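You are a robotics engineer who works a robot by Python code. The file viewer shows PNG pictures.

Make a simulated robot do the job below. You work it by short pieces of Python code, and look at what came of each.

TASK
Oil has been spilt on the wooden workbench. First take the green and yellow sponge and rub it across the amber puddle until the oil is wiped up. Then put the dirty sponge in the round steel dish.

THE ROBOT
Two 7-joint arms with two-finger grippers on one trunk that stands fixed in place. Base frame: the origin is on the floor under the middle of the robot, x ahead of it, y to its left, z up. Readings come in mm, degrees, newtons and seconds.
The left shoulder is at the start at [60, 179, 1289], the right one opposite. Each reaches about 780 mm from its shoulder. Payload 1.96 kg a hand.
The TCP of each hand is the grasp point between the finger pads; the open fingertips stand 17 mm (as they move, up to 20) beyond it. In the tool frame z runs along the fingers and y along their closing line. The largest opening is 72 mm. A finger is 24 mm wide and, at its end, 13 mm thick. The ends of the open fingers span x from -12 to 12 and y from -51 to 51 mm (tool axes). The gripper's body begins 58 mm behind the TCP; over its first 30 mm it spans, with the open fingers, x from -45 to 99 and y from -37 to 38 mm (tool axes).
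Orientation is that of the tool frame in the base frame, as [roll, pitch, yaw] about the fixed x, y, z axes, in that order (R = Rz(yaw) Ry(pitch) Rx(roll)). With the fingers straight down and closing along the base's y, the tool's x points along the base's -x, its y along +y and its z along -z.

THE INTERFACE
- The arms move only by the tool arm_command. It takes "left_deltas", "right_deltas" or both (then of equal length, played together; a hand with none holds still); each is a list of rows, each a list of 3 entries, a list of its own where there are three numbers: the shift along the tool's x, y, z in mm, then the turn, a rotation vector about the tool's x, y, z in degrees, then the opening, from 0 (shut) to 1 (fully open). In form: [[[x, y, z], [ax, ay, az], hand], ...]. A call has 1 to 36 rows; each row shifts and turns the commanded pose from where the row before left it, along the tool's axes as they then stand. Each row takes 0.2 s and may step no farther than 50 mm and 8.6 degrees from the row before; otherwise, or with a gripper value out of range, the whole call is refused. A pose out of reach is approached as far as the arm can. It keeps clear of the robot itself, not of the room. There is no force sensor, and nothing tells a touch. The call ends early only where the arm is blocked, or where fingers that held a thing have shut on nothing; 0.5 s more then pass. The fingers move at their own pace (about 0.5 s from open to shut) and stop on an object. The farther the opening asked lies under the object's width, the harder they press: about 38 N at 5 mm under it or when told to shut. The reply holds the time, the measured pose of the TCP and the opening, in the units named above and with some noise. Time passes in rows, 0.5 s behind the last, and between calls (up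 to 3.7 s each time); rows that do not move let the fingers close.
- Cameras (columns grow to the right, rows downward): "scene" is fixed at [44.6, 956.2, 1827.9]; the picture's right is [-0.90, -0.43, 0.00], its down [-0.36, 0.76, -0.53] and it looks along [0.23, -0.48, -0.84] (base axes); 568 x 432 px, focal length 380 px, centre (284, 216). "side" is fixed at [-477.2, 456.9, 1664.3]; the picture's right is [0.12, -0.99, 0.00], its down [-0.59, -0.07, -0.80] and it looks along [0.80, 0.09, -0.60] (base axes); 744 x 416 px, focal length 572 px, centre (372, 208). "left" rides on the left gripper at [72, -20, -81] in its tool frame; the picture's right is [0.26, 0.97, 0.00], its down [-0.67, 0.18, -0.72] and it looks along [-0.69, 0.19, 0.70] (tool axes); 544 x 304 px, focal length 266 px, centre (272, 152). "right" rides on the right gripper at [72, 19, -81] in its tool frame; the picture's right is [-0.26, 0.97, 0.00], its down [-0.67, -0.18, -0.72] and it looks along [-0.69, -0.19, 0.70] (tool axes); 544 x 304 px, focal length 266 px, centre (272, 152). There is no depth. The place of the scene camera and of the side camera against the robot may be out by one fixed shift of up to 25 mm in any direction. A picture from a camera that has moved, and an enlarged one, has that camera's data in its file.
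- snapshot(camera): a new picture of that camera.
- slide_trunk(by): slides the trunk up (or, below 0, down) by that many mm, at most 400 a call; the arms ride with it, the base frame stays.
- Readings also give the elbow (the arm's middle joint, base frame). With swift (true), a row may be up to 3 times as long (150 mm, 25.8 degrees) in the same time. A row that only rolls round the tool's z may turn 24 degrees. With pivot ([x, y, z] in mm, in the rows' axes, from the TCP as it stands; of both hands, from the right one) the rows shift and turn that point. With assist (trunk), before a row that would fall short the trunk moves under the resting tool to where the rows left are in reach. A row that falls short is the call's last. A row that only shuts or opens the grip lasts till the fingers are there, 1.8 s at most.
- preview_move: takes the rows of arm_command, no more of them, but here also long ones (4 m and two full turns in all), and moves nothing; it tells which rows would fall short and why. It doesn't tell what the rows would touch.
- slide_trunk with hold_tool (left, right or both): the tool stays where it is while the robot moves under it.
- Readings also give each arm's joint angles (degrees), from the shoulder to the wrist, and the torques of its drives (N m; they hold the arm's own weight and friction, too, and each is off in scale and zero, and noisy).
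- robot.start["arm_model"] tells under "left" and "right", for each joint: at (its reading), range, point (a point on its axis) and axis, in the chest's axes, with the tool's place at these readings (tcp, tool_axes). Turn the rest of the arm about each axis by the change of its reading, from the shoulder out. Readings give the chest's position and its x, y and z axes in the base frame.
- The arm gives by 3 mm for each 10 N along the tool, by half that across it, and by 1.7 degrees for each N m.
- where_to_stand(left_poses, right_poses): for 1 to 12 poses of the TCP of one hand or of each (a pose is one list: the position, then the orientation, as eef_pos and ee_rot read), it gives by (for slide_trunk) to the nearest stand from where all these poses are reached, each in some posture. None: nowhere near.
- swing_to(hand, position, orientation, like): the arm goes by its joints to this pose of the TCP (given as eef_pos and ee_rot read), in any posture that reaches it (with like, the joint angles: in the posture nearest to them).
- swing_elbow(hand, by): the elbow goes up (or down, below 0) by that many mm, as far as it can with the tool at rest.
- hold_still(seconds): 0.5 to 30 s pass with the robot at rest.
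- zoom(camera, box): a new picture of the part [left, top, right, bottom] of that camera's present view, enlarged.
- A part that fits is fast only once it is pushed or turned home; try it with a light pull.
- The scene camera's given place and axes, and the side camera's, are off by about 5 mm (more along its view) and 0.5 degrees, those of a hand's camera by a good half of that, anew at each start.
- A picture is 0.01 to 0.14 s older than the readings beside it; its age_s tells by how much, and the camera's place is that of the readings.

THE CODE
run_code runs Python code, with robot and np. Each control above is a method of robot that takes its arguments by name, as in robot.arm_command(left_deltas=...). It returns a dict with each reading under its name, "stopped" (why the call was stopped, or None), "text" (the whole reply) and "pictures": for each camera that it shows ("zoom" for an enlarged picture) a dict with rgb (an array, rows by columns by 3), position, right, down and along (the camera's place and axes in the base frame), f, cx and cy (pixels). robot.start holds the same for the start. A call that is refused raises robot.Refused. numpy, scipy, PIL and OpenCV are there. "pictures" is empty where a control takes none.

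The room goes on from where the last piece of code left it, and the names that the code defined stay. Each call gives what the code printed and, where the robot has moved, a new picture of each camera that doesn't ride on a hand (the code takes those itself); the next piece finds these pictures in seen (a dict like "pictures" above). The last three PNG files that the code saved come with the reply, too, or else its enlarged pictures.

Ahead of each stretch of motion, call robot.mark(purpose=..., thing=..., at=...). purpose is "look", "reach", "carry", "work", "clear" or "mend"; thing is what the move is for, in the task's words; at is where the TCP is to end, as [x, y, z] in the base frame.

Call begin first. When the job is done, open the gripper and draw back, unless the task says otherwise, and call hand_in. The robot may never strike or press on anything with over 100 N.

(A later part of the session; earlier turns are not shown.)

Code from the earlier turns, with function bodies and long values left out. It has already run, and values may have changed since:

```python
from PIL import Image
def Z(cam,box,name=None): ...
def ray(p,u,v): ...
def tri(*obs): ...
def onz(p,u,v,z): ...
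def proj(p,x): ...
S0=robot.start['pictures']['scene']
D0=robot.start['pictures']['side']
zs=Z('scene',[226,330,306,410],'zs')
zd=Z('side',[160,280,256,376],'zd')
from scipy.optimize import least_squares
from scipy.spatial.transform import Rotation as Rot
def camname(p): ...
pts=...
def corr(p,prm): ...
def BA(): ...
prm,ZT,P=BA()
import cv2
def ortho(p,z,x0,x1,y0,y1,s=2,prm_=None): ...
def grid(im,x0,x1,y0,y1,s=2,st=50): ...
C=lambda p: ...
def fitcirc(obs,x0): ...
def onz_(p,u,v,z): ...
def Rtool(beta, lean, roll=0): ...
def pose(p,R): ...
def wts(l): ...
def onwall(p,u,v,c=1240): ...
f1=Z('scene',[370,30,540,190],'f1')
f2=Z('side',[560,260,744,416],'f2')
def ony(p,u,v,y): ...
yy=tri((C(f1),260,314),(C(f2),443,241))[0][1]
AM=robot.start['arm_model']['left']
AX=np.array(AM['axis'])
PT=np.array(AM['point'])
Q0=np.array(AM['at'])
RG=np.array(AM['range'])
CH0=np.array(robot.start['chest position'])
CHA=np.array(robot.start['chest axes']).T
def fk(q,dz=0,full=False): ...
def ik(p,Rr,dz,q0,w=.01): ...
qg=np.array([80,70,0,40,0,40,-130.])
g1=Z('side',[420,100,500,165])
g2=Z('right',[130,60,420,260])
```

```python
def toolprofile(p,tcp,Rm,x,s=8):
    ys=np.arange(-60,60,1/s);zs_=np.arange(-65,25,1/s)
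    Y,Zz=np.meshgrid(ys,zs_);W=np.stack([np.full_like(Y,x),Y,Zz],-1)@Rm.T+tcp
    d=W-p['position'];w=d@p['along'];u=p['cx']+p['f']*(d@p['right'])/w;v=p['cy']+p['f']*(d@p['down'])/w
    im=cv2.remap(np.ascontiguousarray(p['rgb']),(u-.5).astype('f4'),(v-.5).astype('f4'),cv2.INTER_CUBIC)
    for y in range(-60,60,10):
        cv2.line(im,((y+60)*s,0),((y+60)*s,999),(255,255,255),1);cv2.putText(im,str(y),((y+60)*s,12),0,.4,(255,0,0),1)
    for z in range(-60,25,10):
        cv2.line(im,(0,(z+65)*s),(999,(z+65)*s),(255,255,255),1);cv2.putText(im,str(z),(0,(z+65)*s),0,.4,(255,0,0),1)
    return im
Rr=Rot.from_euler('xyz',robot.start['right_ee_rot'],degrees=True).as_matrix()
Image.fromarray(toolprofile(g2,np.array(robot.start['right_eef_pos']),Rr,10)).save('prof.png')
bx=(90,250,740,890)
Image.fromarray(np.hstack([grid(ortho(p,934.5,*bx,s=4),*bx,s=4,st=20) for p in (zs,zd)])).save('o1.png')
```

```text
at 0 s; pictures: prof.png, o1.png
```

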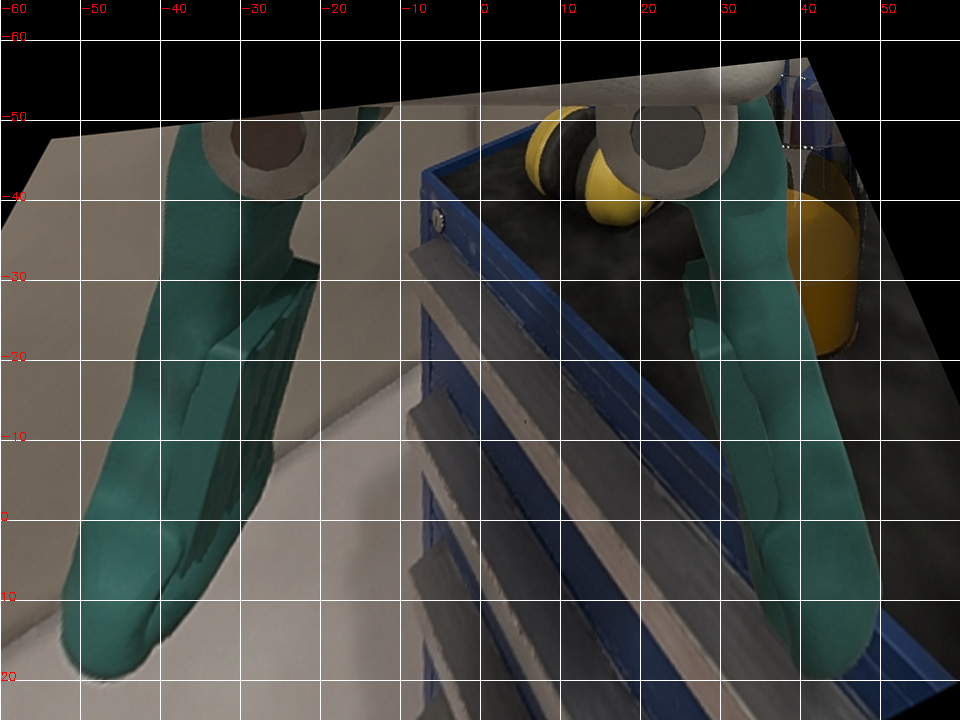

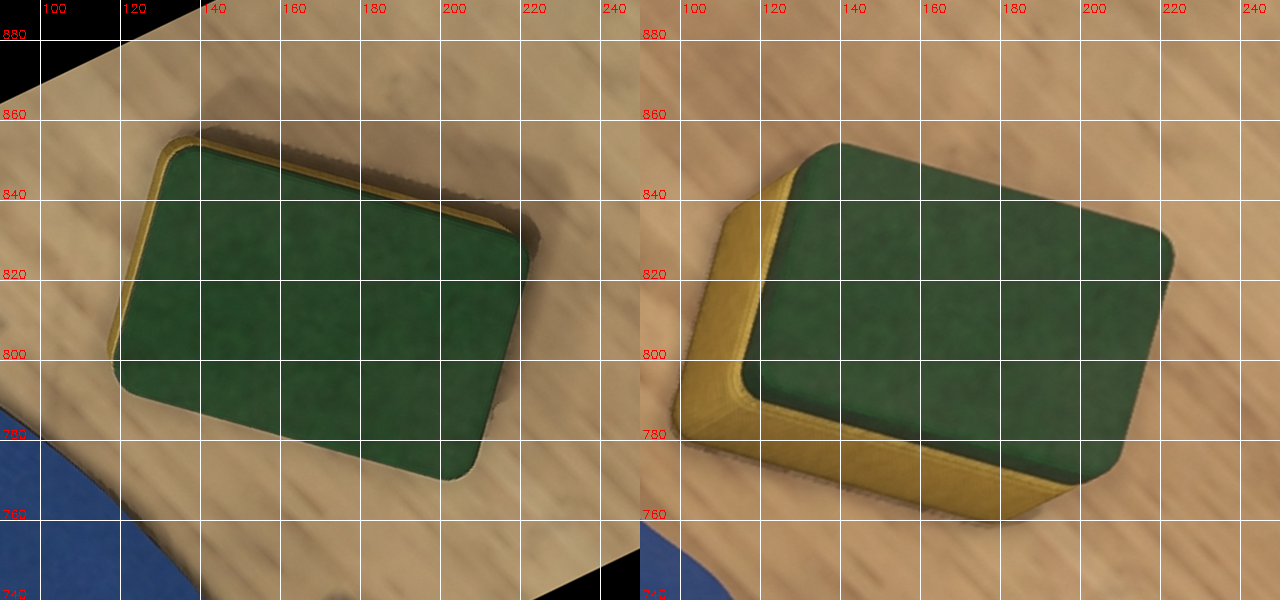

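```python
from scipy.spatial.transform import Slerp
from scipy.interpolate import CubicSpline, PchipInterpolator
def cur(r): return np.array(r['left_eef_pos'],float),Rot.from_euler('xyz',r['left_ee_rot'],degrees=True)
def torows(p0,R0_,seq):
    rows=[];p,Rr=np.array(p0,float),R0_
    for p1,R1,g in seq:
        rows.append([[float(v) for v in Rr.inv().apply(np.array(p1,float)-p)],[float(v) for v in np.degrees((Rr.inv()*R1).as_rotvec())],float(g)])
        p,Rr=np.array(p1,float),R1
    return rows
def uv(u,v,z): return np.array([(u-v)/2**.5,(u+v)/2**.5,z])
p0,Rr0=cur(robot.start)
for b in (135,225):
    Rw=Rtool(b,27)
    seq=[([200,650,1080],Rtool(125,27),1),(uv(470,230,960),Rw,1)]+[(uv(u,v,932),Rw,1) for u,v in ((470,230),(300,230),(300,172),(470,172))]+[([420,420,1090],Rtool(90,27),1),([647,420,1070],Rtool(50,27),1),([647,420,1008],Rtool(50,27),1)]
    print(b,robot.preview_move(left_deltas=torows(p0,Rr0,seq))['text'])
for b,l,z in ((100,45,1085),(100,40,1085),(100,50,1085),(105,48,1070),(95,42,1100)):
    print(b,l,z,robot.preview_move(left_deltas=torows(p0,Rr0,[([195,858,z+40],Rtool(b,l),0),([195,858,z],Rtool(b,l),0)]))['text'],ik(np.array([195,858,z]),Rtool(b,l),0,qg))
def pushsim(a0,az,L,mu,c=30):
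    ctr=np.array([170,811.7]);th=np.radians(-15.4);a=a0;b=31.5;d=np.array([np.cos(np.radians(az)),np.sin(np.radians(az))])
    for i in range(int(L*2)):
        Rm=np.array([[np.cos(th),-np.sin(th)],[np.sin(th),np.cos(th)]]);v=Rm.T@d*.5
        n=np.array([-b,a]);M=np.eye(2)+np.outer(n,n)/c**2
        f=np.linalg.solve(M,v)
        if abs(f[0])>mu*-f[1]:
            f=np.array([np.sign(f[0])*mu,-1.]);f*=v[1]/(M@f)[1];a+=v[0]-(M@f)[0]
        ctr+=Rm@f;th+=n@f/c**2
    vmin=min((ctr+Rm@[sa*44,sb*29.5]).sum()/2**.5 for sa in(-1,1) for sb in (-1,1))
    return ctr.round(),round(np.degrees(th)),round(a),round(vmin)
print('cloth edge u',[(round(float(onz(C(zs),*a,ZT)[:2].sum()/2**.5)),onz(C(zs),*a,ZT)[:2]) for a in ((401,0),(428,130),(480,240),(520,320))])
for a0,az in ((10,-80),(15,-85),(20,-90),(10,-70),(0,-70)):
    print(a0,az,[pushsim(a0,az,55,mu,c) for mu,c in ((.5,30),(1.2,30),(.5,52),(1.2,52))])
```

```text
135 left hand would fall short: row 5 (row 5: joint 4 at its end (1 is at the shoulder); short by 49.0 mm and 0.0 degrees; another posture of the arm reaches the last pose; with assist the robot looks for a place from which the rows are in reach)
225 every row is in reach
100 45 1085 every row is in reach (array([  68.4,   78. ,  -16. ,   36.9,  -16.3,   27.6, -134.3]), 0.0)
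100 40 1085 every row is in reach (array([  72. ,   83.2,  -10.5,   24. ,  -13.6,   38.2, -141.8]), 0.0)
100 50 1085 every row is in reach (array([  63.7,   76.9,  -24.5,   43.8,  -16.4,   19.7, -126.9]), 0.0)
105 48 1070 every row is in reach (array([  65.3,   82.6,  -23.2,   33.7,  -17.8,   28.4, -122.6]), 0.0)
95 42 1100 every row is in reach (array([  72.3,   75.2,   -8.4,   37. ,  -14.9,   29.6, -146.1]), 0.0)
cloth edge u [(616, array([166.8, 703.9])), (624, array([131.9, 750. ])), (618, array([ 92.8, 781.3])), (613, array([ 64.9, 802.6]))]
10 -80 [(array([162., 781.]), -55, 17, 630), (array([164., 779.]), -60, 12, 628), (array([169., 767.]), -36, 13, 626), (array([171., 766.]), -37, 10, 627)]
15 -85 [(array([160., 784.]), -58, 20, 629), (array([162., 782.]), -61, 16, 627), (array([165., 769.]), -38, 16, 626), (array([166., 768.]), -39, 15, 626)]
20 -90 [(array([158., 786.]), -59, 24, 629), (array([160., 785.]), -62, 21, 628), (array([162., 771.]), -40, 20, 626), (array([162., 770.]), -40, 20, 626)]
10 -70 [(array([167., 788.]), -52, 25, 640), (array([170., 786.]), -57, 19, 638), (array([171., 775.]), -36, 21, 632), (array([179., 770.]), -40, 10, 637)]
0 -70 [(array([167., 777.]), -48, 10, 636), (array([170., 774.]), -55, 2, 631), (array([173., 768.]), -31, 9, 626), (array([180., 764.]), -34, 0, 630)]
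at 0 s; pictures: scene, side
```

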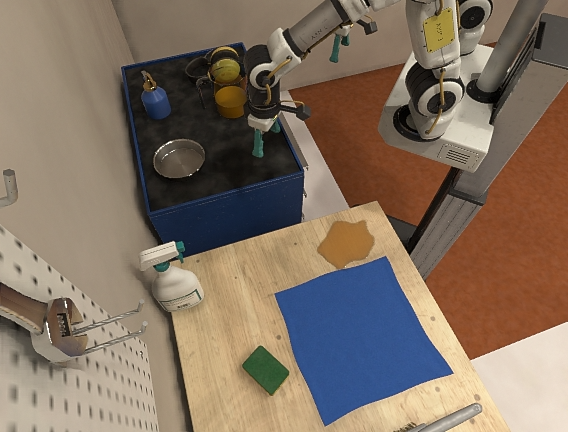

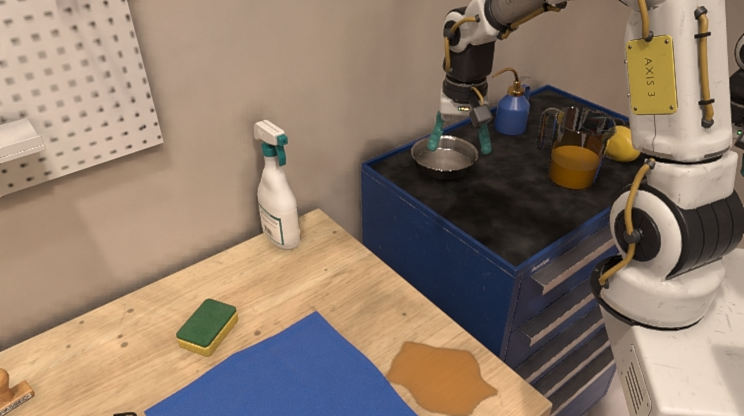

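```python
def path(W,vmax=38,wmax=7,acc=3):
    # W: rows of x,y,z,beta,lean,opening ; smooth curve, eased in and out
    W=np.array(W,float)
    cost=lambda D:np.maximum(np.linalg.norm(D[:,:3],axis=1)/vmax,np.linalg.norm(D[:,3:5],axis=1)/wmax)
    s=np.r_[0,np.cumsum(cost(np.diff(W,axis=0))+1e-6)]
    F=PchipInterpolator(s,W)(np.linspace(0,s[-1],600));s2=np.r_[0,np.cumsum(cost(np.diff(F,axis=0))+1e-9)]
    n=1
    while True:
        v=np.array([min(1,(i+1)/acc,(n-i)/acc) for i in range(n)])
        if v.sum()>=s2[-1]:break
        n+=1
    t=np.cumsum(v)/v.sum()*s2[-1]
    G=np.array([np.interp(t,s2,F[:,k]) for k in range(6)]).T
    return [(g[:3],Rtool(g[3],g[4]),float(np.clip(g[5],0,1))) for g in G]
def show(r):
    p,Rr=cur(r);M=Rr.as_matrix()
    print('t',r['time'],'stop',r['stopped'],'pos',p,'beta %.1f lean %.1f roll %.1f'%(np.degrees(np.arctan2(M[1,0],M[0,0])),np.degrees(np.arcsin(M[2,0])),np.degrees(np.arcsin(M[2,1]))),'gap',r['left_finger_gap'],'\n q',r['left_joint angles'],'\n tau',r['left_joint torques'],'chest',r['chest position'])
LOG=[]
def go(seq,start=None):
    global last,cmd
    st=cur(last) if start is None else start
    r=robot.arm_command(left_deltas=torows(*st,seq));last=r;cmd=seq[-1][:2];LOG.append(r);show(r);return r
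def pv(seq,start=None):
    st=cur(last) if start is None else start
    t=robot.preview_move(left_deltas=torows(*st,seq))['text'];print(len(seq),t);return 'every row' in t
last=robot.start
seq=path([[*p0,180,0,1],[262,620,1180,135,23,.3],[200,825,1150,95,44,0]],vmax=42)
if pv(seq):
    robot.mark(purpose='reach',thing='green and yellow sponge',at=[200,825,1000])
    go(seq)
    last=robot.slide_trunk(by=-150);LOG.append(last);show(last)
    L1=robot.snapshot(camera='left')['pictures']['left'];Image.fromarray(L1['rgb']).resize((1088,608),Image.LANCZOS).save('left.png')
```

```text
16 left hand would fall short: row 2, 3, 4 (row 2: joint 6 at its end (1 is at the shoulder); short by 14.0 mm and 3.0 degrees; another posture of the arm reaches the last pose; with assist the robot looks for a place from which the rows are in reach)
at 0 s; pictures: scene, side
```

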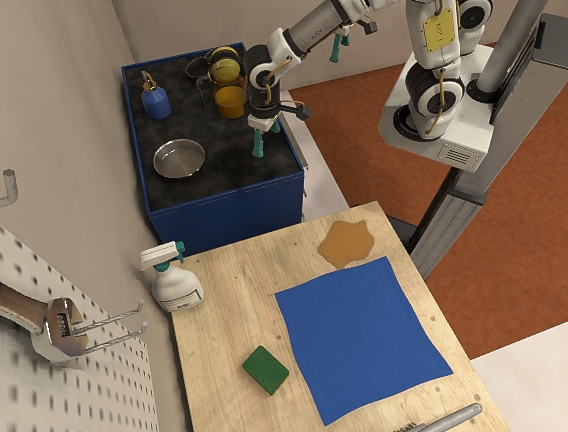

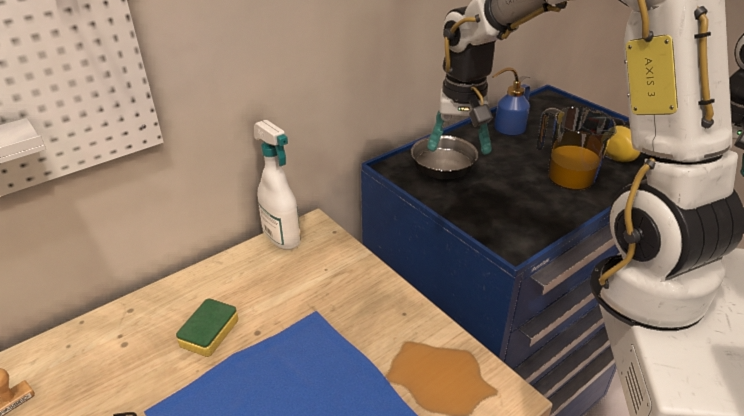

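```python
seq=path([[*p0,180,0,1],[305,480,1170,158,3,.7],[245,620,1155,130,21,.3],[200,825,1150,95,44,0]],vmax=42)
if pv(seq):
    robot.mark(purpose='reach',thing='green and yellow sponge',at=[200,825,1000])
    go(seq)
    last=robot.slide_trunk(by=-150);LOG.append(last);show(last)
    L1=robot.snapshot(camera='left')['pictures']['left'];Image.fromarray(L1['rgb']).resize((1088,608),Image.LANCZOS).save('left.png')
```

```text
16 every row is in reach
t 4.4 stop None pos [ 200.3  823.5 1151.1] beta 95.3 lean 44.0 roll 0.2 gap 0.1 
 q [70.2, 56.5, -6.1, 62.7, -29.7, 22.3, -132.8] 
 tau [0.65, -16.82, -0.16, -7.12, -0.23, -0.49, 0.03] chest [-0.1, 2.2, 1288.4]
t 6.8 stop None pos [ 199.5  822.4 1001. ] beta 95.3 lean 44.0 roll 0.3 gap 0.1 
 q [70.2, 56.5, -6.2, 62.7, -29.5, 22.3, -132.9] 
 tau [0.3, -16.8, -0.94, -6.88, -0.31, -0.66, 0.08] chest [0.8, 2.2, 1137.7]
at 7 s; pictures: scene, side, left.png
```

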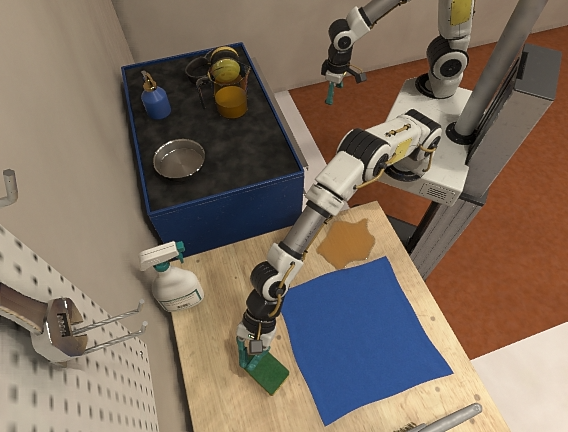

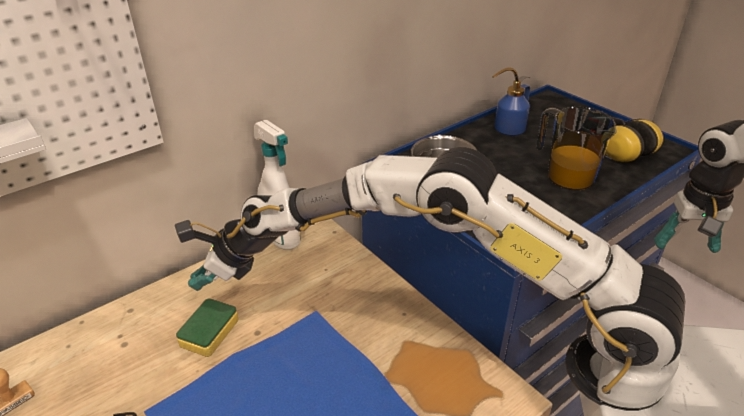

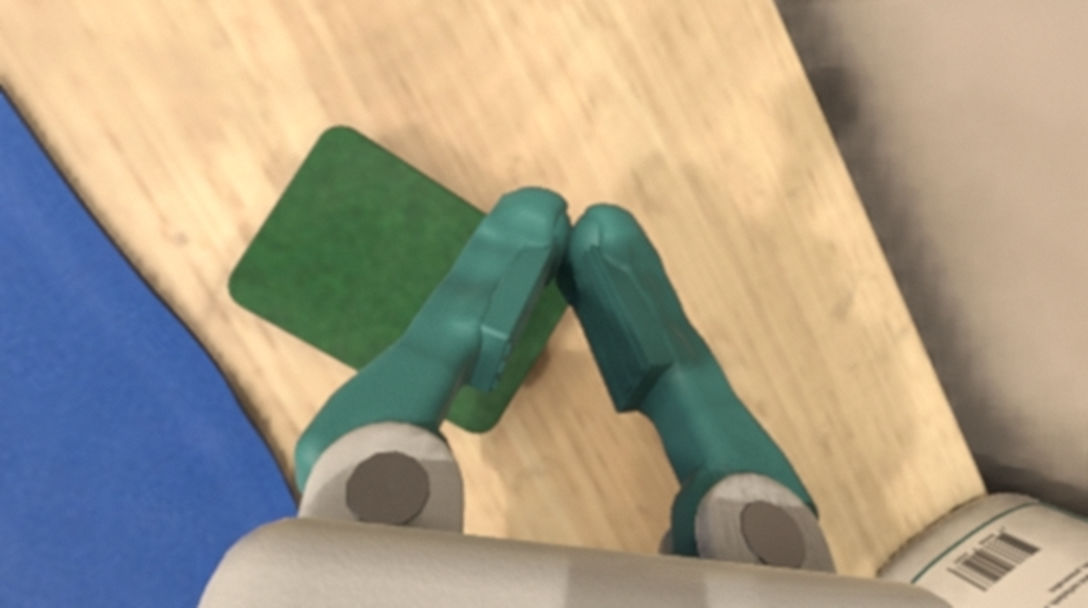

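```python
for n in ('kB','s1','s3','s4'): print(n,2*proj(C(L1),P[n]),2*proj(L1,P[n]))
pts['kB'].append((L1,90,119));pts['s3'].append((L1,167,59));pts['s4'].append((L1,111,147.3));pts['s1'].append((L1,243,219))
prm,ZT,P=BA()
p1,R1=cur(last)
h1=Z('scene',[215,325,295,405],'h1');h2=Z('side',[165,240,255,330],'h2')
X=p1+R1.apply([0,0,14]);print(proj(C(h1),X),proj(C(h2),X))
Image.fromarray(toolprofile(C(L1),p1,R1.as_matrix(),10)).save('prof.png')
```

```text
kB [172.42183217 234.60804687] [169.96689317 239.15393238]
s1 [484.33846424 440.07537247] [480.13303832 442.96777057]
s3 [326.27871497 109.23531697] [322.84675613 115.15278868]
s4 [214.67370994 290.77858091] [211.93403949 295.30032755]
cost 10.055074780785596 shift [17.6 -8.4 10.4] 
 [[ 1.08 -0.43  0.62  0.23 -0.1  -0.26]
 [-0.39 -1.21  2.79 -0.38 -0.22  0.36]
 [-1.89  0.76  1.17 -0.13 -0.21 -0.06]
 [ 0.08 -0.63  0.52  0.09  0.01  0.01]] 
planes [905.19278743 973.14515598] [2.20050171 2.36469444]
k1 [465.8 641.2 905.2] [1.4 0.9 2.2]
k2 [349.3 638.5 905.2] [1.2 0.8 2.2]
kA [179.5 728.6 905.2] [1.2 1.  2.2]
kB [ 91.  804.  905.1] [1.4 1.1 2.2]
kC [250.3 478.3 905.2] [1.2 1.  2.2]
kcorner [ 91.4 239.3 905.2] [1.3 1.8 2.2]
ktip [103.  321.9 905.2] [1.2 1.6 2.2]
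kwallcorner [546.  690.4 905.2] [1.6 1.1 2.2]
c1 [633.1 603.4 973. ] [2.3 1.2 2.4]
c2 [1101.8  128.9  973.2] [5.5 2.3 2.5]
c3 [313.  285.6 973.2] [1.7 1.8 2.4]
c4 [ 781.7 -188.6  973.2] [4.1 3.3 2.4]
s1 [206.7 769.  935.4] [1.4 1.2 3.1]
s2 [223.2 828.8 936.6] [1.9 1.5 3.3]
s3 [134.8 853.3 934.2] [1.4 1.4 2.8]
s4 [118.5 793.  933.4] [1.4 1.2 2.7]
h1 (432, 568, 3) 2054.6 440.6 -588.6
h2 (416, 744, 3) 2641.5 1120.8 -147.9
[248.76252111 228.15038328] [300.52131516 208.78814796]
at 7 s; pictures: h1.png, h2.png, prof.png
```

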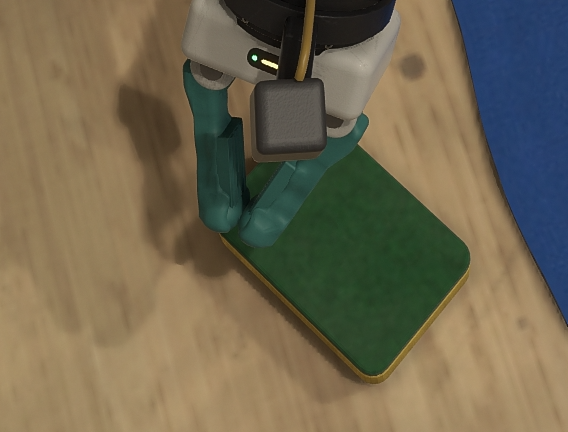

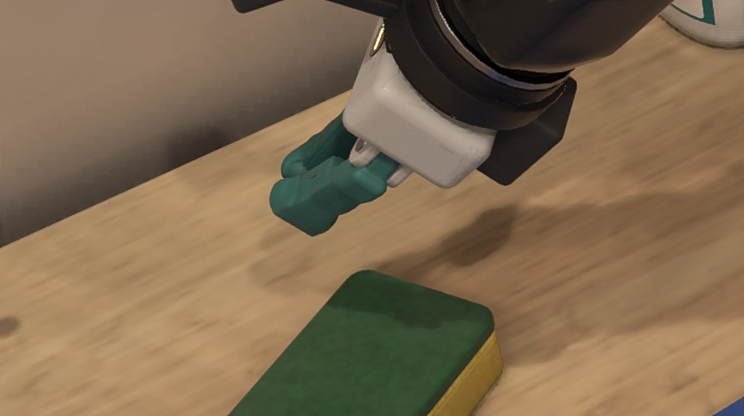

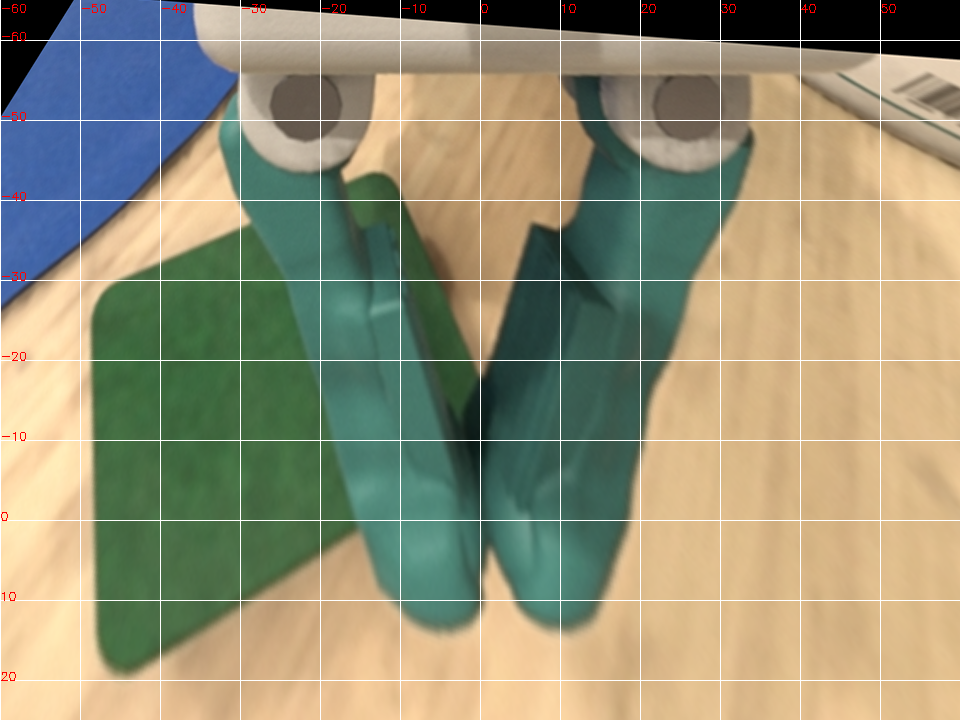

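```python
seq=path([[*p1,95.3,44,0],[200,856,975,95,44,0],[201,864,950,95,44,0],[202,860,939,95,44,0],[205,848,938,95,42,0],[216.5,802,938,97,34,0]],vmax=13,acc=2)
if pv(seq):
    robot.mark(purpose='work',thing='green and yellow sponge (draw it into grasping reach)',at=[216,802,938])
    go(seq)
    L2=robot.snapshot(camera='left')['pictures']['left'];Image.fromarray(L2['rgb']).resize((1088,608),Image.LANCZOS).save('left.png')
    h1=Z('scene',[225,315,305,395],'h1');h2=Z('side',[175,275,265,365],'h2')
```

```text
12 every row is in reach
t 9.6 stop None pos [216.7 804.  937.9] beta 96.8 lean 34.1 roll -0.0 gap 0.1 
 q [71.7, 64.3, -0.7, 56.2, -26.5, 30.6, -135.4] 
 tau [0.71, -17.12, -0.22, -6.61, -0.2, -0.45, 0.01] chest [0.9, 2.1, 1137.6]
h1 (432, 568, 3) 2054.6 386.6 -534.6
h2 (416, 744, 3) 2641.5 1074.6 -309.7
at 10 s; pictures: scene, side, left.png, h1.png, h2.png
```

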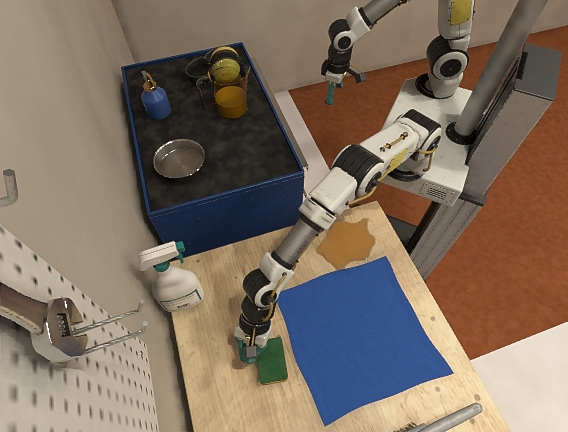

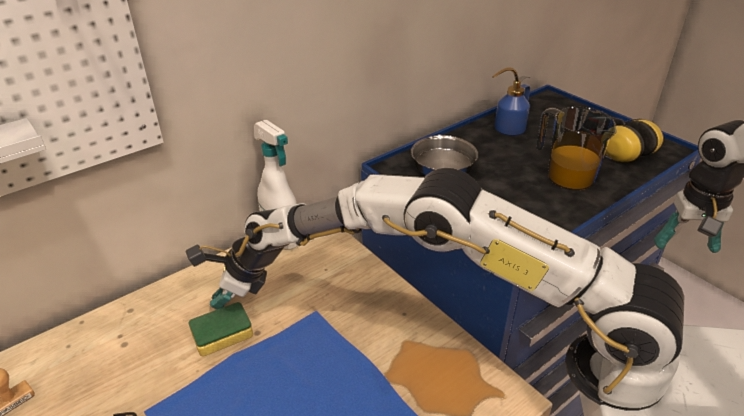

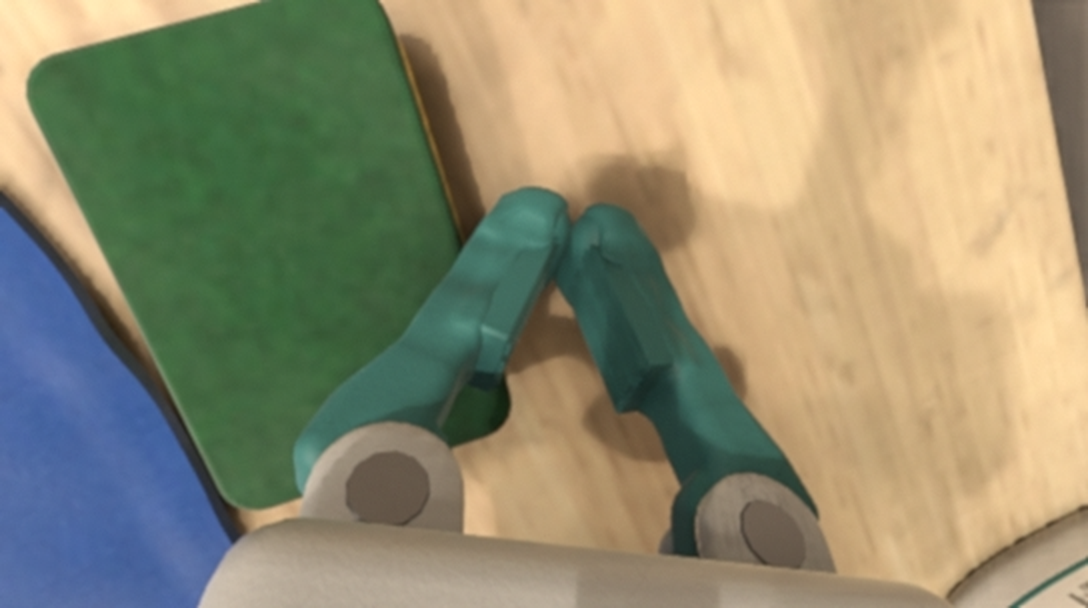

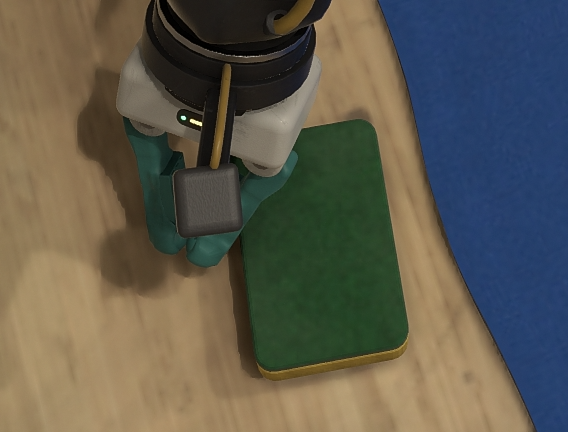

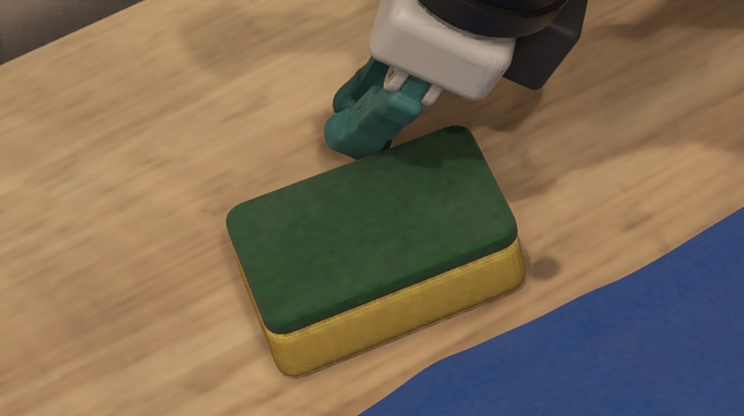

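```python
p2,R2=cur(last)
bx=(100,240,715,855)
ims=[ortho(p,934,*bx,s=4) for p in (h1,h2,L2)]
Image.fromarray(np.hstack([grid(i,*bx,s=4,st=20) for i in ims])).save('o1.png')
def green(im):
    h=cv2.cvtColor(im,cv2.COLOR_RGB2HSV);m=((h[...,0]>35)&(h[...,0]<70)&(h[...,1]>50)).astype('u1')
    m=cv2.morphologyEx(m,cv2.MORPH_OPEN,np.ones((7,7),'u1'))
    return max(cv2.findContours(m,0,1)[0],key=cv2.contourArea)
for im in ims:
    (cx,cy),(w,h),a=cv2.minAreaRect(green(im));print(round(bx[0]+cx/4,1),round(bx[3]-cy/4,1),round(w/4,1),round(h/4,1),round(-a,1))
```

```text
169.4 787.7 94.0 64.0 -54.6
168.8 787.5 93.5 69.6 -54.5
167.0 787.7 92.4 64.7 -54.3
at 10 s; pictures: o1.png
```

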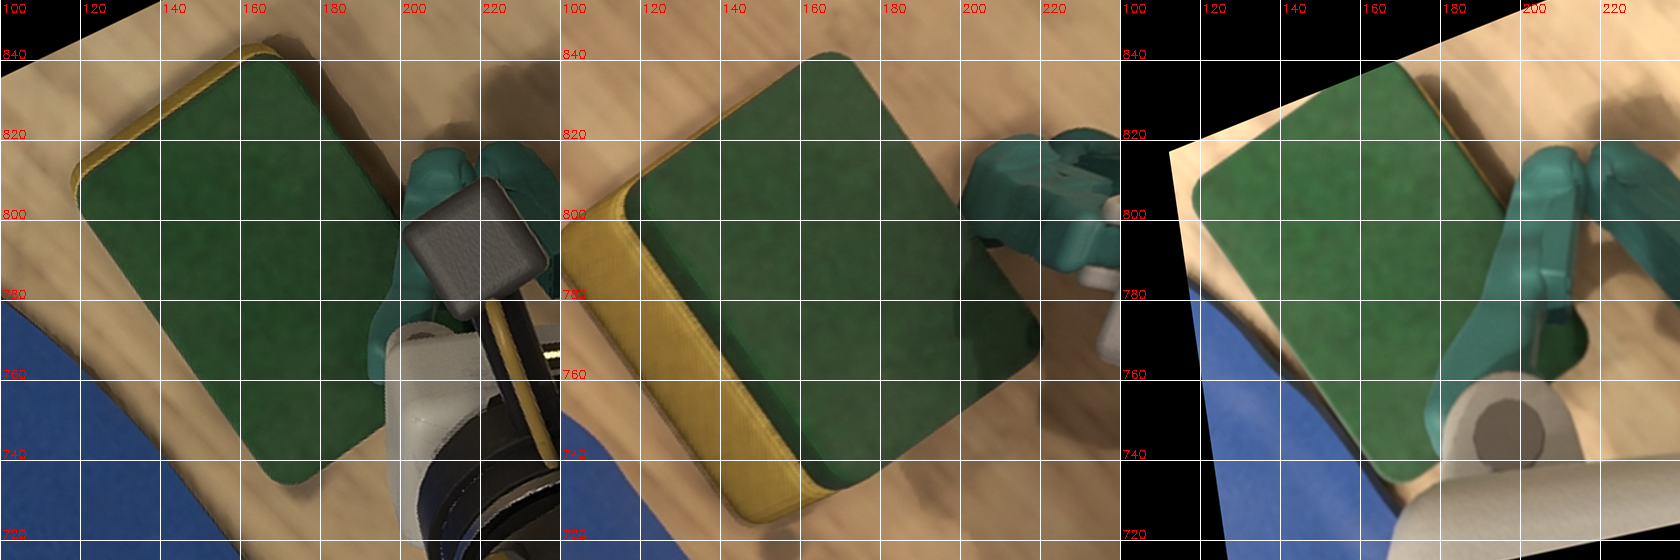

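```python
W=[[*p2,96.8,34,0],[216,805,958,101,33,0],[198,801,972,111,31,.6],[162,793,966,125.5,28,1]]
seq=path(W,vmax=20,acc=2)
if pv(seq+[([162,793,933],Rtool(125.5,28),1)]):
    robot.mark(purpose='reach',thing='green and yellow sponge',at=[162,793,934])
    go(seq)
    L3=robot.snapshot(camera='left')['pictures']['left'];Image.fromarray(L3['rgb']).resize((1088,608),Image.LANCZOS).save('left.png')
    h1=Z('scene',[225,315,305,395],'h1');h2=Z('side',[175,275,265,365],'h2')
```

```text
7 every row is in reach
t 11.3 stop None pos [163.9 791.6 966.3] beta 125.6 lean 28.2 roll 0.1 gap 72.0 
 q [71.4, 64.4, -6.3, 48.8, -21.1, 50.9, -116.4] 
 tau [0.06, -16.79, -0.95, -6.88, -0.47, -0.16, 0.02] chest [0.9, 2.3, 1137.6]
h1 (432, 568, 3) 2054.6 386.6 -534.6
h2 (416, 744, 3) 2641.5 1074.6 -309.7
at 11 s; pictures: scene, side, left.png, h1.png, h2.png
```

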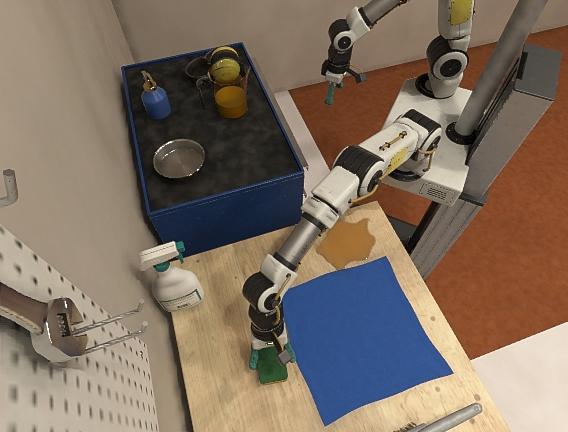

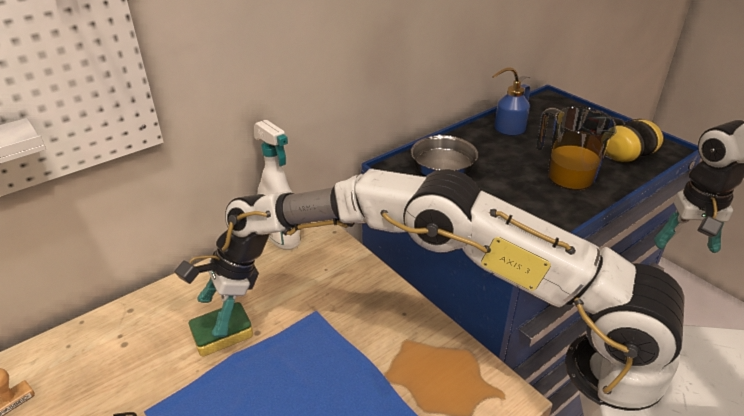

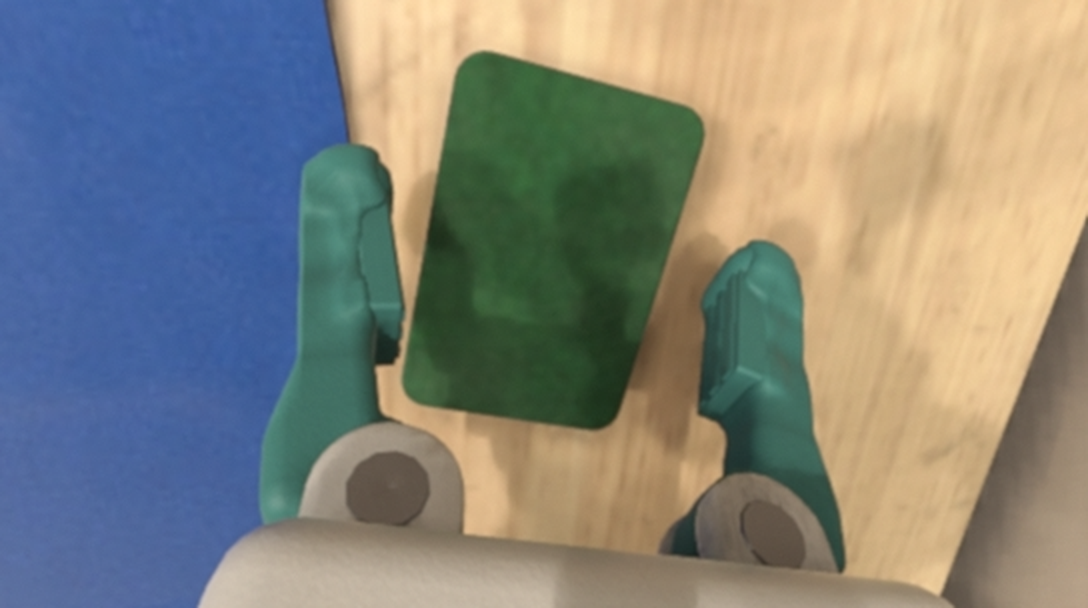

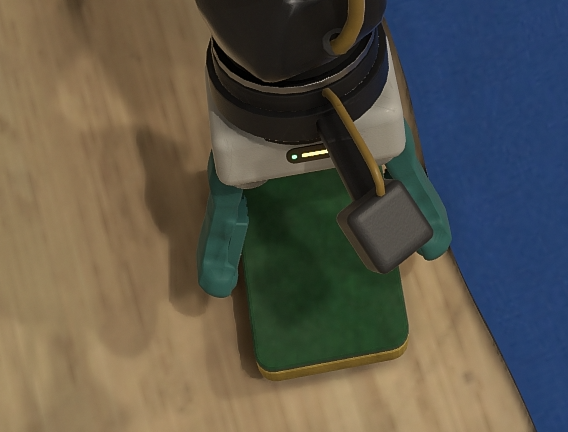

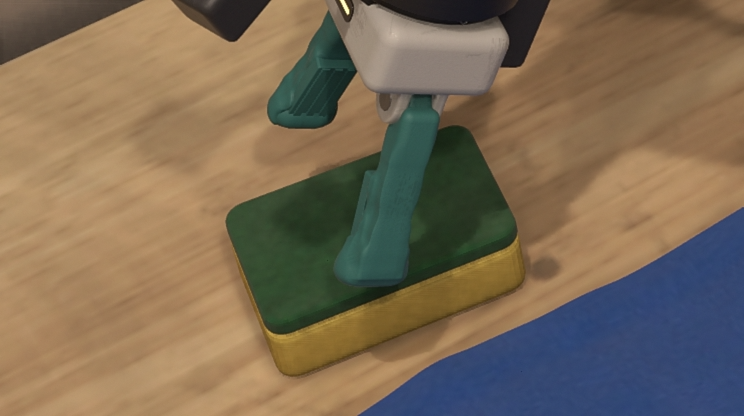

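```python
p3,R3=cur(last)
hb=np.array([np.cos(np.radians(125.5)),np.sin(np.radians(125.5))]);yb=np.array([hb[1],-hb[0]])
for z in (931,934,937):
    for nm,p in (('scene',h1),('L3',L3),('L2',L2)):
        (cx,cy),(w,h),a=cv2.minAreaRect(green(ortho(p,z,*bx,s=4)));c=np.array([bx[0]+cx/4,bx[3]-cy/4])
        print(z,nm,c.round(1),round(w/4,1),round(h/4,1),round(-a,1),'along %.1f lateral %.1f'%((c-p3[:2])@hb,(c-p3[:2])@yb))
Image.fromarray(toolprofile(C(L3),p3,R3.as_matrix(),9)).save('prof.png')
for a,b in (((218,282),(298,115)),((436,246),(371,272))):
    X,e=tri((C(h1),*a),(C(h2),*b));print(X,e,R3.inv().apply(X-p3).round(1))
```

```text
931 scene [164.6 795. ] 75.6 64.7 -54.4 along 2.4 lateral 2.5
931 L3 [169.7 789.2] 94.4 64.5 -54.6 along -5.3 lateral 3.3
931 L2 [166.6 787.1] 95.8 65.9 -55.6 along -5.2 lateral -0.4
934 scene [164.3 795.5] 75.4 64.5 -54.4 along 3.0 lateral 2.6
934 L3 [168.9 789.4] 92.4 63.1 -54.5 along -4.7 lateral 2.8
934 L2 [167.  787.7] 92.4 64.7 -54.3 along -5.0 lateral 0.2
937 scene [163.9 796. ] 75.2 64.3 -54.5 along 3.6 lateral 2.6
937 L3 [168.  789.6] 90.3 61.7 -54.6 along -4.0 lateral 2.2
937 L2 [168.  788.5] 90.7 62.3 -55.7 along -4.9 lateral 1.5
[196.6 822.4 957.7] [1.4, 1.4] [ 1.2 44.5 10.5]
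[123.6 770.7 959.7] [2.8, 2.8] [  2.6 -44.9   8.8]
at 11 s; pictures: prof.png
```

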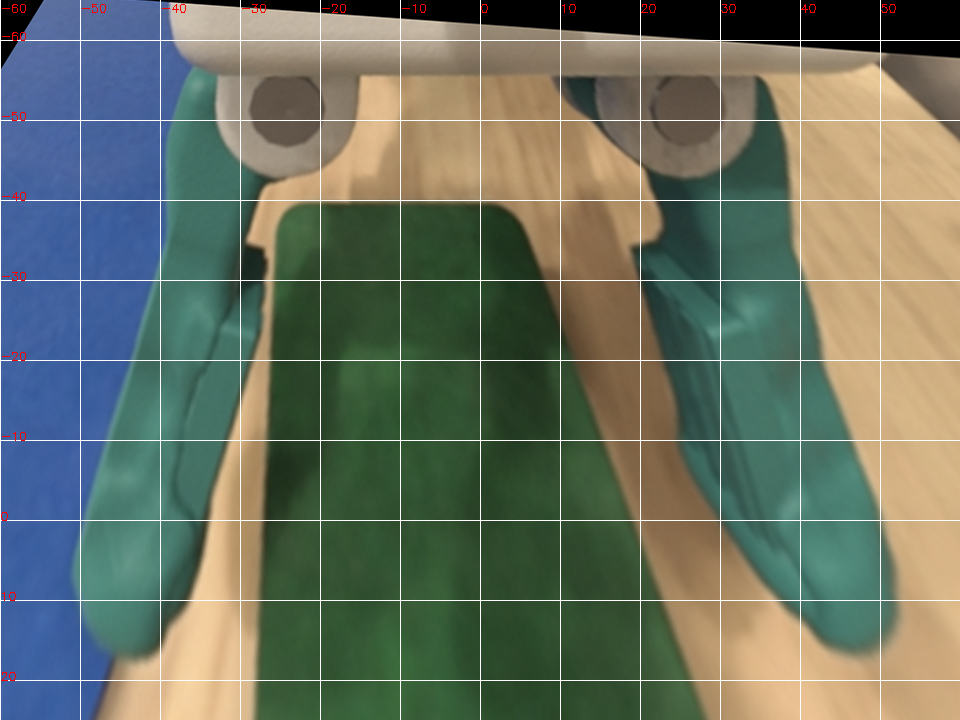

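```python
Rg=Rtool(125.5,28)
seq=[([165.6,793.3,957],Rg,1),([165.8,793.3,945],Rg,1),([165.8,793.3,937],Rg,1),([165.8,793.3,934],Rg,1),([165.8,793.3,934],Rg,.65),([165.8,793.3,934],Rg,.65)]
robot.mark(purpose='reach',thing='green and yellow sponge',at=[166,793,934])
go(seq)
def snapL():
    p=robot.snapshot(camera='left')['pictures']['left'];Image.fromarray(p['rgb']).resize((1088,608),Image.LANCZOS).save('left.png');return p
L4=snapL()
h1=Z('scene',[225,315,305,395],'h1');h2=Z('side',[175,275,265,365],'h2')
```

```text
t 13.6 stop None pos [164.2 792.8 934.4] beta 125.6 lean 27.7 roll -0.2 gap 45.3 
 q [71.4, 69.3, -6.3, 45.7, -21.1, 49.8, -115.6] 
 tau [0.41, -16.66, -0.64, -5.83, -0.31, -0.16, 0.09] chest [0.7, 2.0, 1137.6]
h1 (432, 568, 3) 2054.6 386.6 -534.6
h2 (416, 744, 3) 2641.5 1074.6 -309.7
at 14 s; pictures: scene, side, left.png, h1.png, h2.png
```

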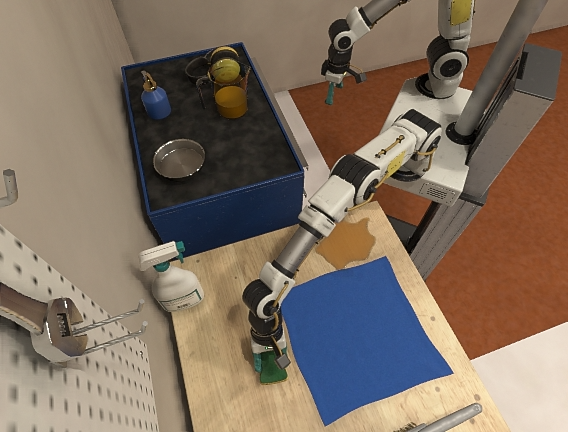

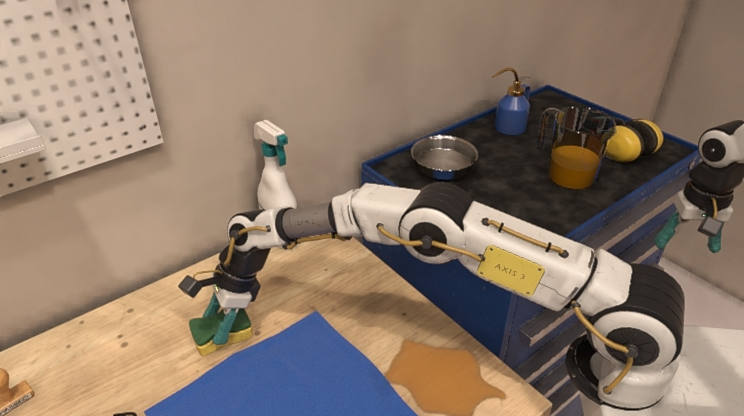

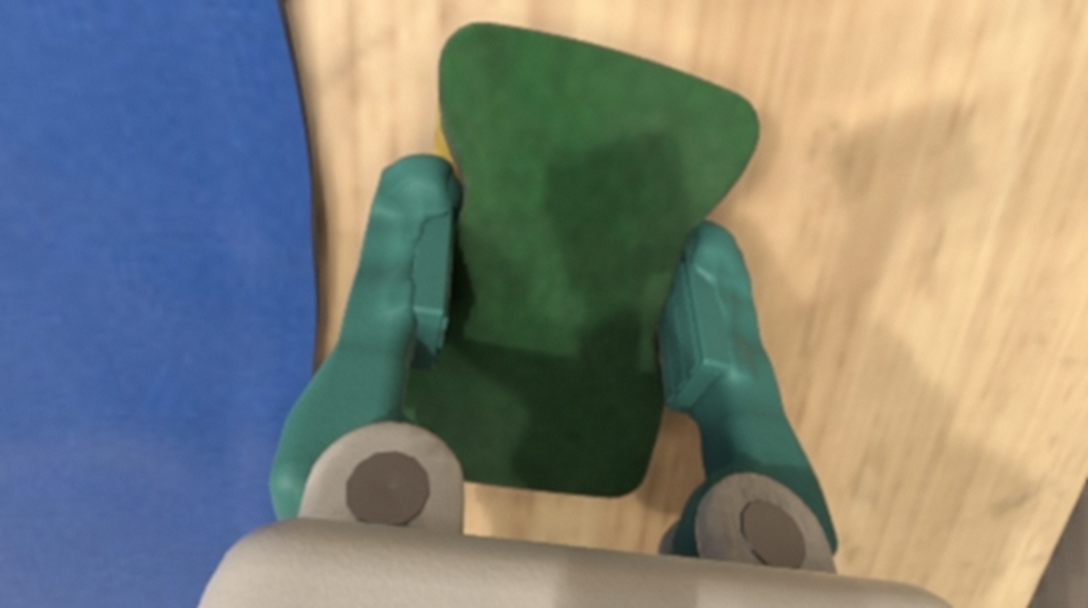

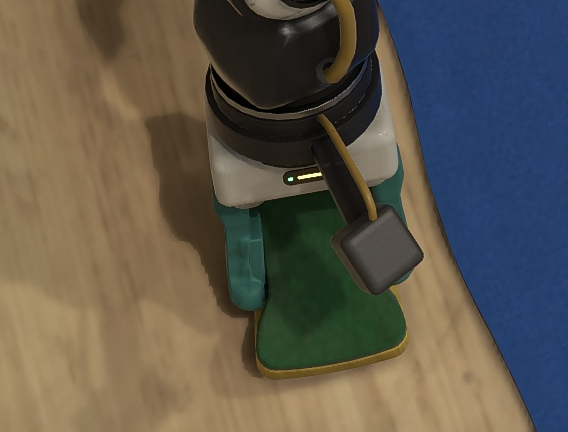

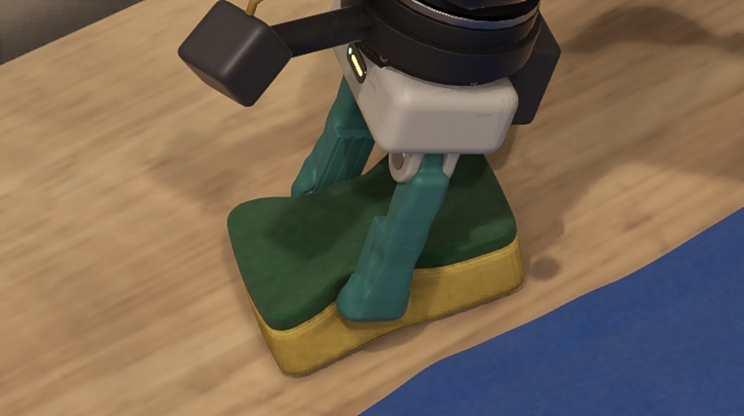

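```python
p4,R4=cur(last);G=.65
for rise in (80,110,150):
  for bw,bd in ((315,352),(315,360),(225,50)):
    o=np.array([0,0,-rise]);Rw=Rtool(bw,28)
    seq=[(np.array([150,620,1000])+o,Rtool(180,28),G),(uv(520,260,980)+o,Rtool((180+bw)/2,28),G),(uv(505,230,950)+o,Rw,G)]+[(uv(u,v,931)+o,Rw,G) for u,v in ((505,222),(280,222),(280,160),(505,160))]+[(np.array([300,430,1070])+o,Rtool((bw*2+bd)/3,28),G),(np.array([500,430,1070])+o,Rtool((bw+2*bd)/3,28),G),(np.array([654,420,1060])+o,Rtool(bd,28),G),(np.array([654,420,1006])+o,Rtool(bd,28),G)]
    print(rise,bw,bd,end=' ');pv(seq)
i1=Z('side',[340,335,430,416],'i1')
```

```text
80 315 352 11 left hand would fall short: row 2, 3, 4, 5, 6, 7, 8, 9, 10, 11 (row 2: joint 6 at its end (1 is at the shoulder); short by 79.0 mm and 68.0 degrees; another posture of the arm reaches the last pose; with assist the robot looks for a place from which the rows are in reach)
80 315 360 11 left hand would fall short: row 2, 3, 4, 5, 6, 7, 8, 9, 10, 11 (row 2: joint 6 at its end (1 is at the shoulder); short by 79.0 mm and 68.0 degrees; another posture of the arm reaches the last pose; with assist the robot looks for a place from which the rows are in reach)
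80 225 50 11 left hand would fall short: row 2, 3, 4, 5, 7, 8, 9, 10 (row 2: joint 6 at its end (1 is at the shoulder); short by 69.0 mm and 20.0 degrees; another posture of the arm reaches the last pose; with assist the robot looks for a place from which the rows are in reach)
110 315 352 11 left hand would fall short: row 2, 3, 4, 5, 6, 7, 8, 9, 10, 11 (row 2: joint 6 at its end (1 is at the shoulder); short by 73.0 mm and 63.0 degrees; another posture of the arm reaches the last pose; with assist the robot looks for a place from which the rows are in reach)
110 315 360 11 left hand would fall short: row 2, 3, 4, 5, 6, 7, 8, 9, 10, 11 (row 2: joint 6 at its end (1 is at the shoulder); short by 73.0 mm and 63.0 degrees; another posture of the arm reaches the last pose; with assist the robot looks for a place from which the rows are in reach)
110 225 50 11 left hand would fall short: row 2, 3, 4, 7, 8, 9 (row 2: joint 6 at its end (1 is at the shoulder); short by 50.0 mm and 15.0 degrees; another posture of the arm reaches the last pose; with assist the robot looks for a place from which the rows are in reach)
150 315 352 11 left hand would fall short: row 2, 3, 4, 5 (row 2: joint 6 at its end (1 is at the shoulder); short by 67.0 mm and 58.0 degrees; another posture of the arm reaches the last pose; with assist the robot looks for a place from which the rows are in reach)
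150 315 360 11 left hand would fall short: row 2, 3, 4, 5 (row 2: joint 6 at its end (1 is at the shoulder); short by 67.0 mm and 58.0 degrees; another posture of the arm reaches the last pose; with assist the robot looks for a place from which the rows are in reach)
150 225 50 11 left hand would fall short: row 3, 4 (row 3: joint 6 at its end (1 is at the shoulder); short by 42.0 mm and 21.0 degrees; another posture of the arm reaches the last pose; with assist the robot looks for a place from which the rows are in reach)
i1 (416, 744, 3) 2935.0 305.2 -652.2
at 14 s; pictures: scene, side, i1.png
```

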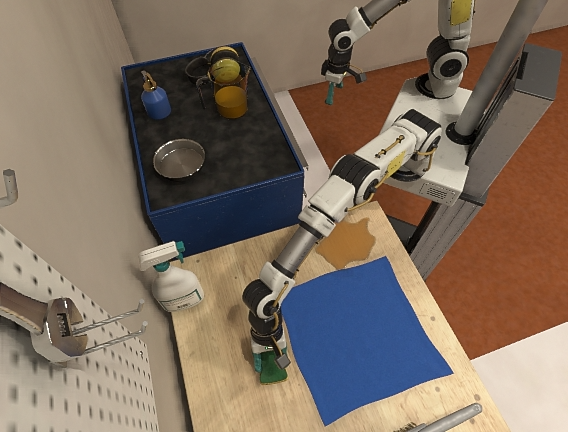

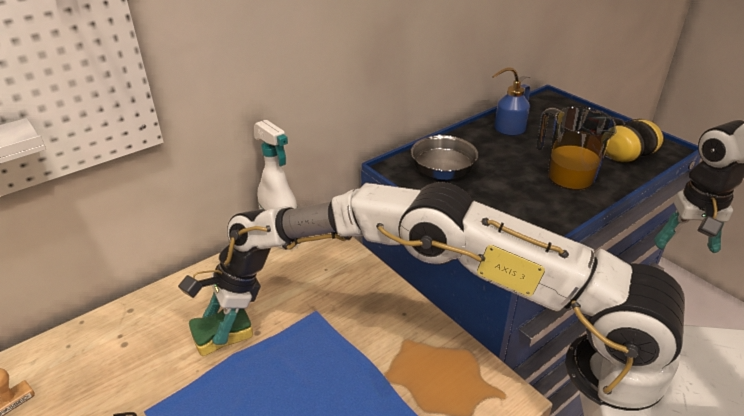

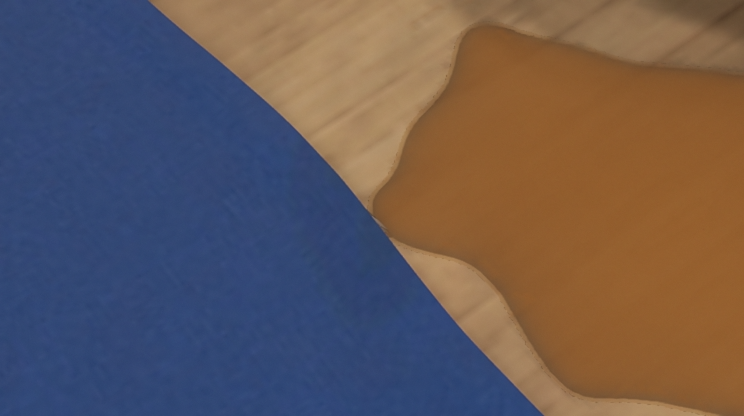

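```python
for rise in (150,200,250,290):
  for bw in (135,180,225,315):
    o=np.array([0,0,-rise]);Rw=Rtool(bw,28)
    seq=[(np.array([150,620,1000])+o,Rtool(135,28),G),(uv(470,220,950)+o,Rtool(135+(bw-135)/2,28),G),(uv(440,220,945)+o,Rw,G)]+[(uv(u,v,931)+o,Rw,G) for u,v in ((480,230),(290,230),(290,165),(480,165))]
    print(rise,bw,end=' ');pv(seq)
for rise in (120,150,180,200):
    o=np.array([0,0,-rise])
    for bd,l in ((50,28),(42,28),(42,34)):
        seq=[(np.array([250,450,1050])+o,Rtool(125,28),G),(np.array([450,430,1070])+o,Rtool(80,l),G),(np.array([651,424,1060])+o,Rtool(bd,l),G),(np.array([651,424,1006])+o,Rtool(bd,l),G)]
        print('dish',rise,bd,l,end=' ');pv(seq)
```

```text
150 135 7 left hand would fall short: row 5, 6 (row 5: joint 4 at its end (1 is at the shoulder); short by 5.0 mm and 0.0 degrees; another posture of the arm reaches the last pose; with assist the robot looks for a place from which the rows are in reach)
150 180 7 every row is in reach
150 225 7 every row is in reach
150 315 7 every row is in reach
200 135 7 every row is in reach
200 180 7 every row is in reach
200 225 7 every row is in reach
200 315 7 every row is in reach
250 135 7 every row is in reach
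250 180 7 every row is in reach
250 225 7 every row is in reach
250 315 7 every row is in reach
290 135 7 every row is in reach
290 180 7 every row is in reach
290 225 7 every row is in reach
290 315 7 every row is in reach
dish 120 50 28 4 every row is in reach
dish 120 42 28 4 every row is in reach
dish 120 42 34 4 every row is in reach
dish 150 50 28 4 every row is in reach
dish 150 42 28 4 every row is in reach
dish 150 42 34 4 every row is in reach
dish 180 50 28 4 every row is in reach
dish 180 42 28 4 every row is in reach
dish 180 42 34 4 every row is in reach
dish 200 50 28 4 every row is in reach
dish 200 42 28 4 every row is in reach
dish 200 42 34 4 every row is in reach
at 14 s; pictures: scene, side
```

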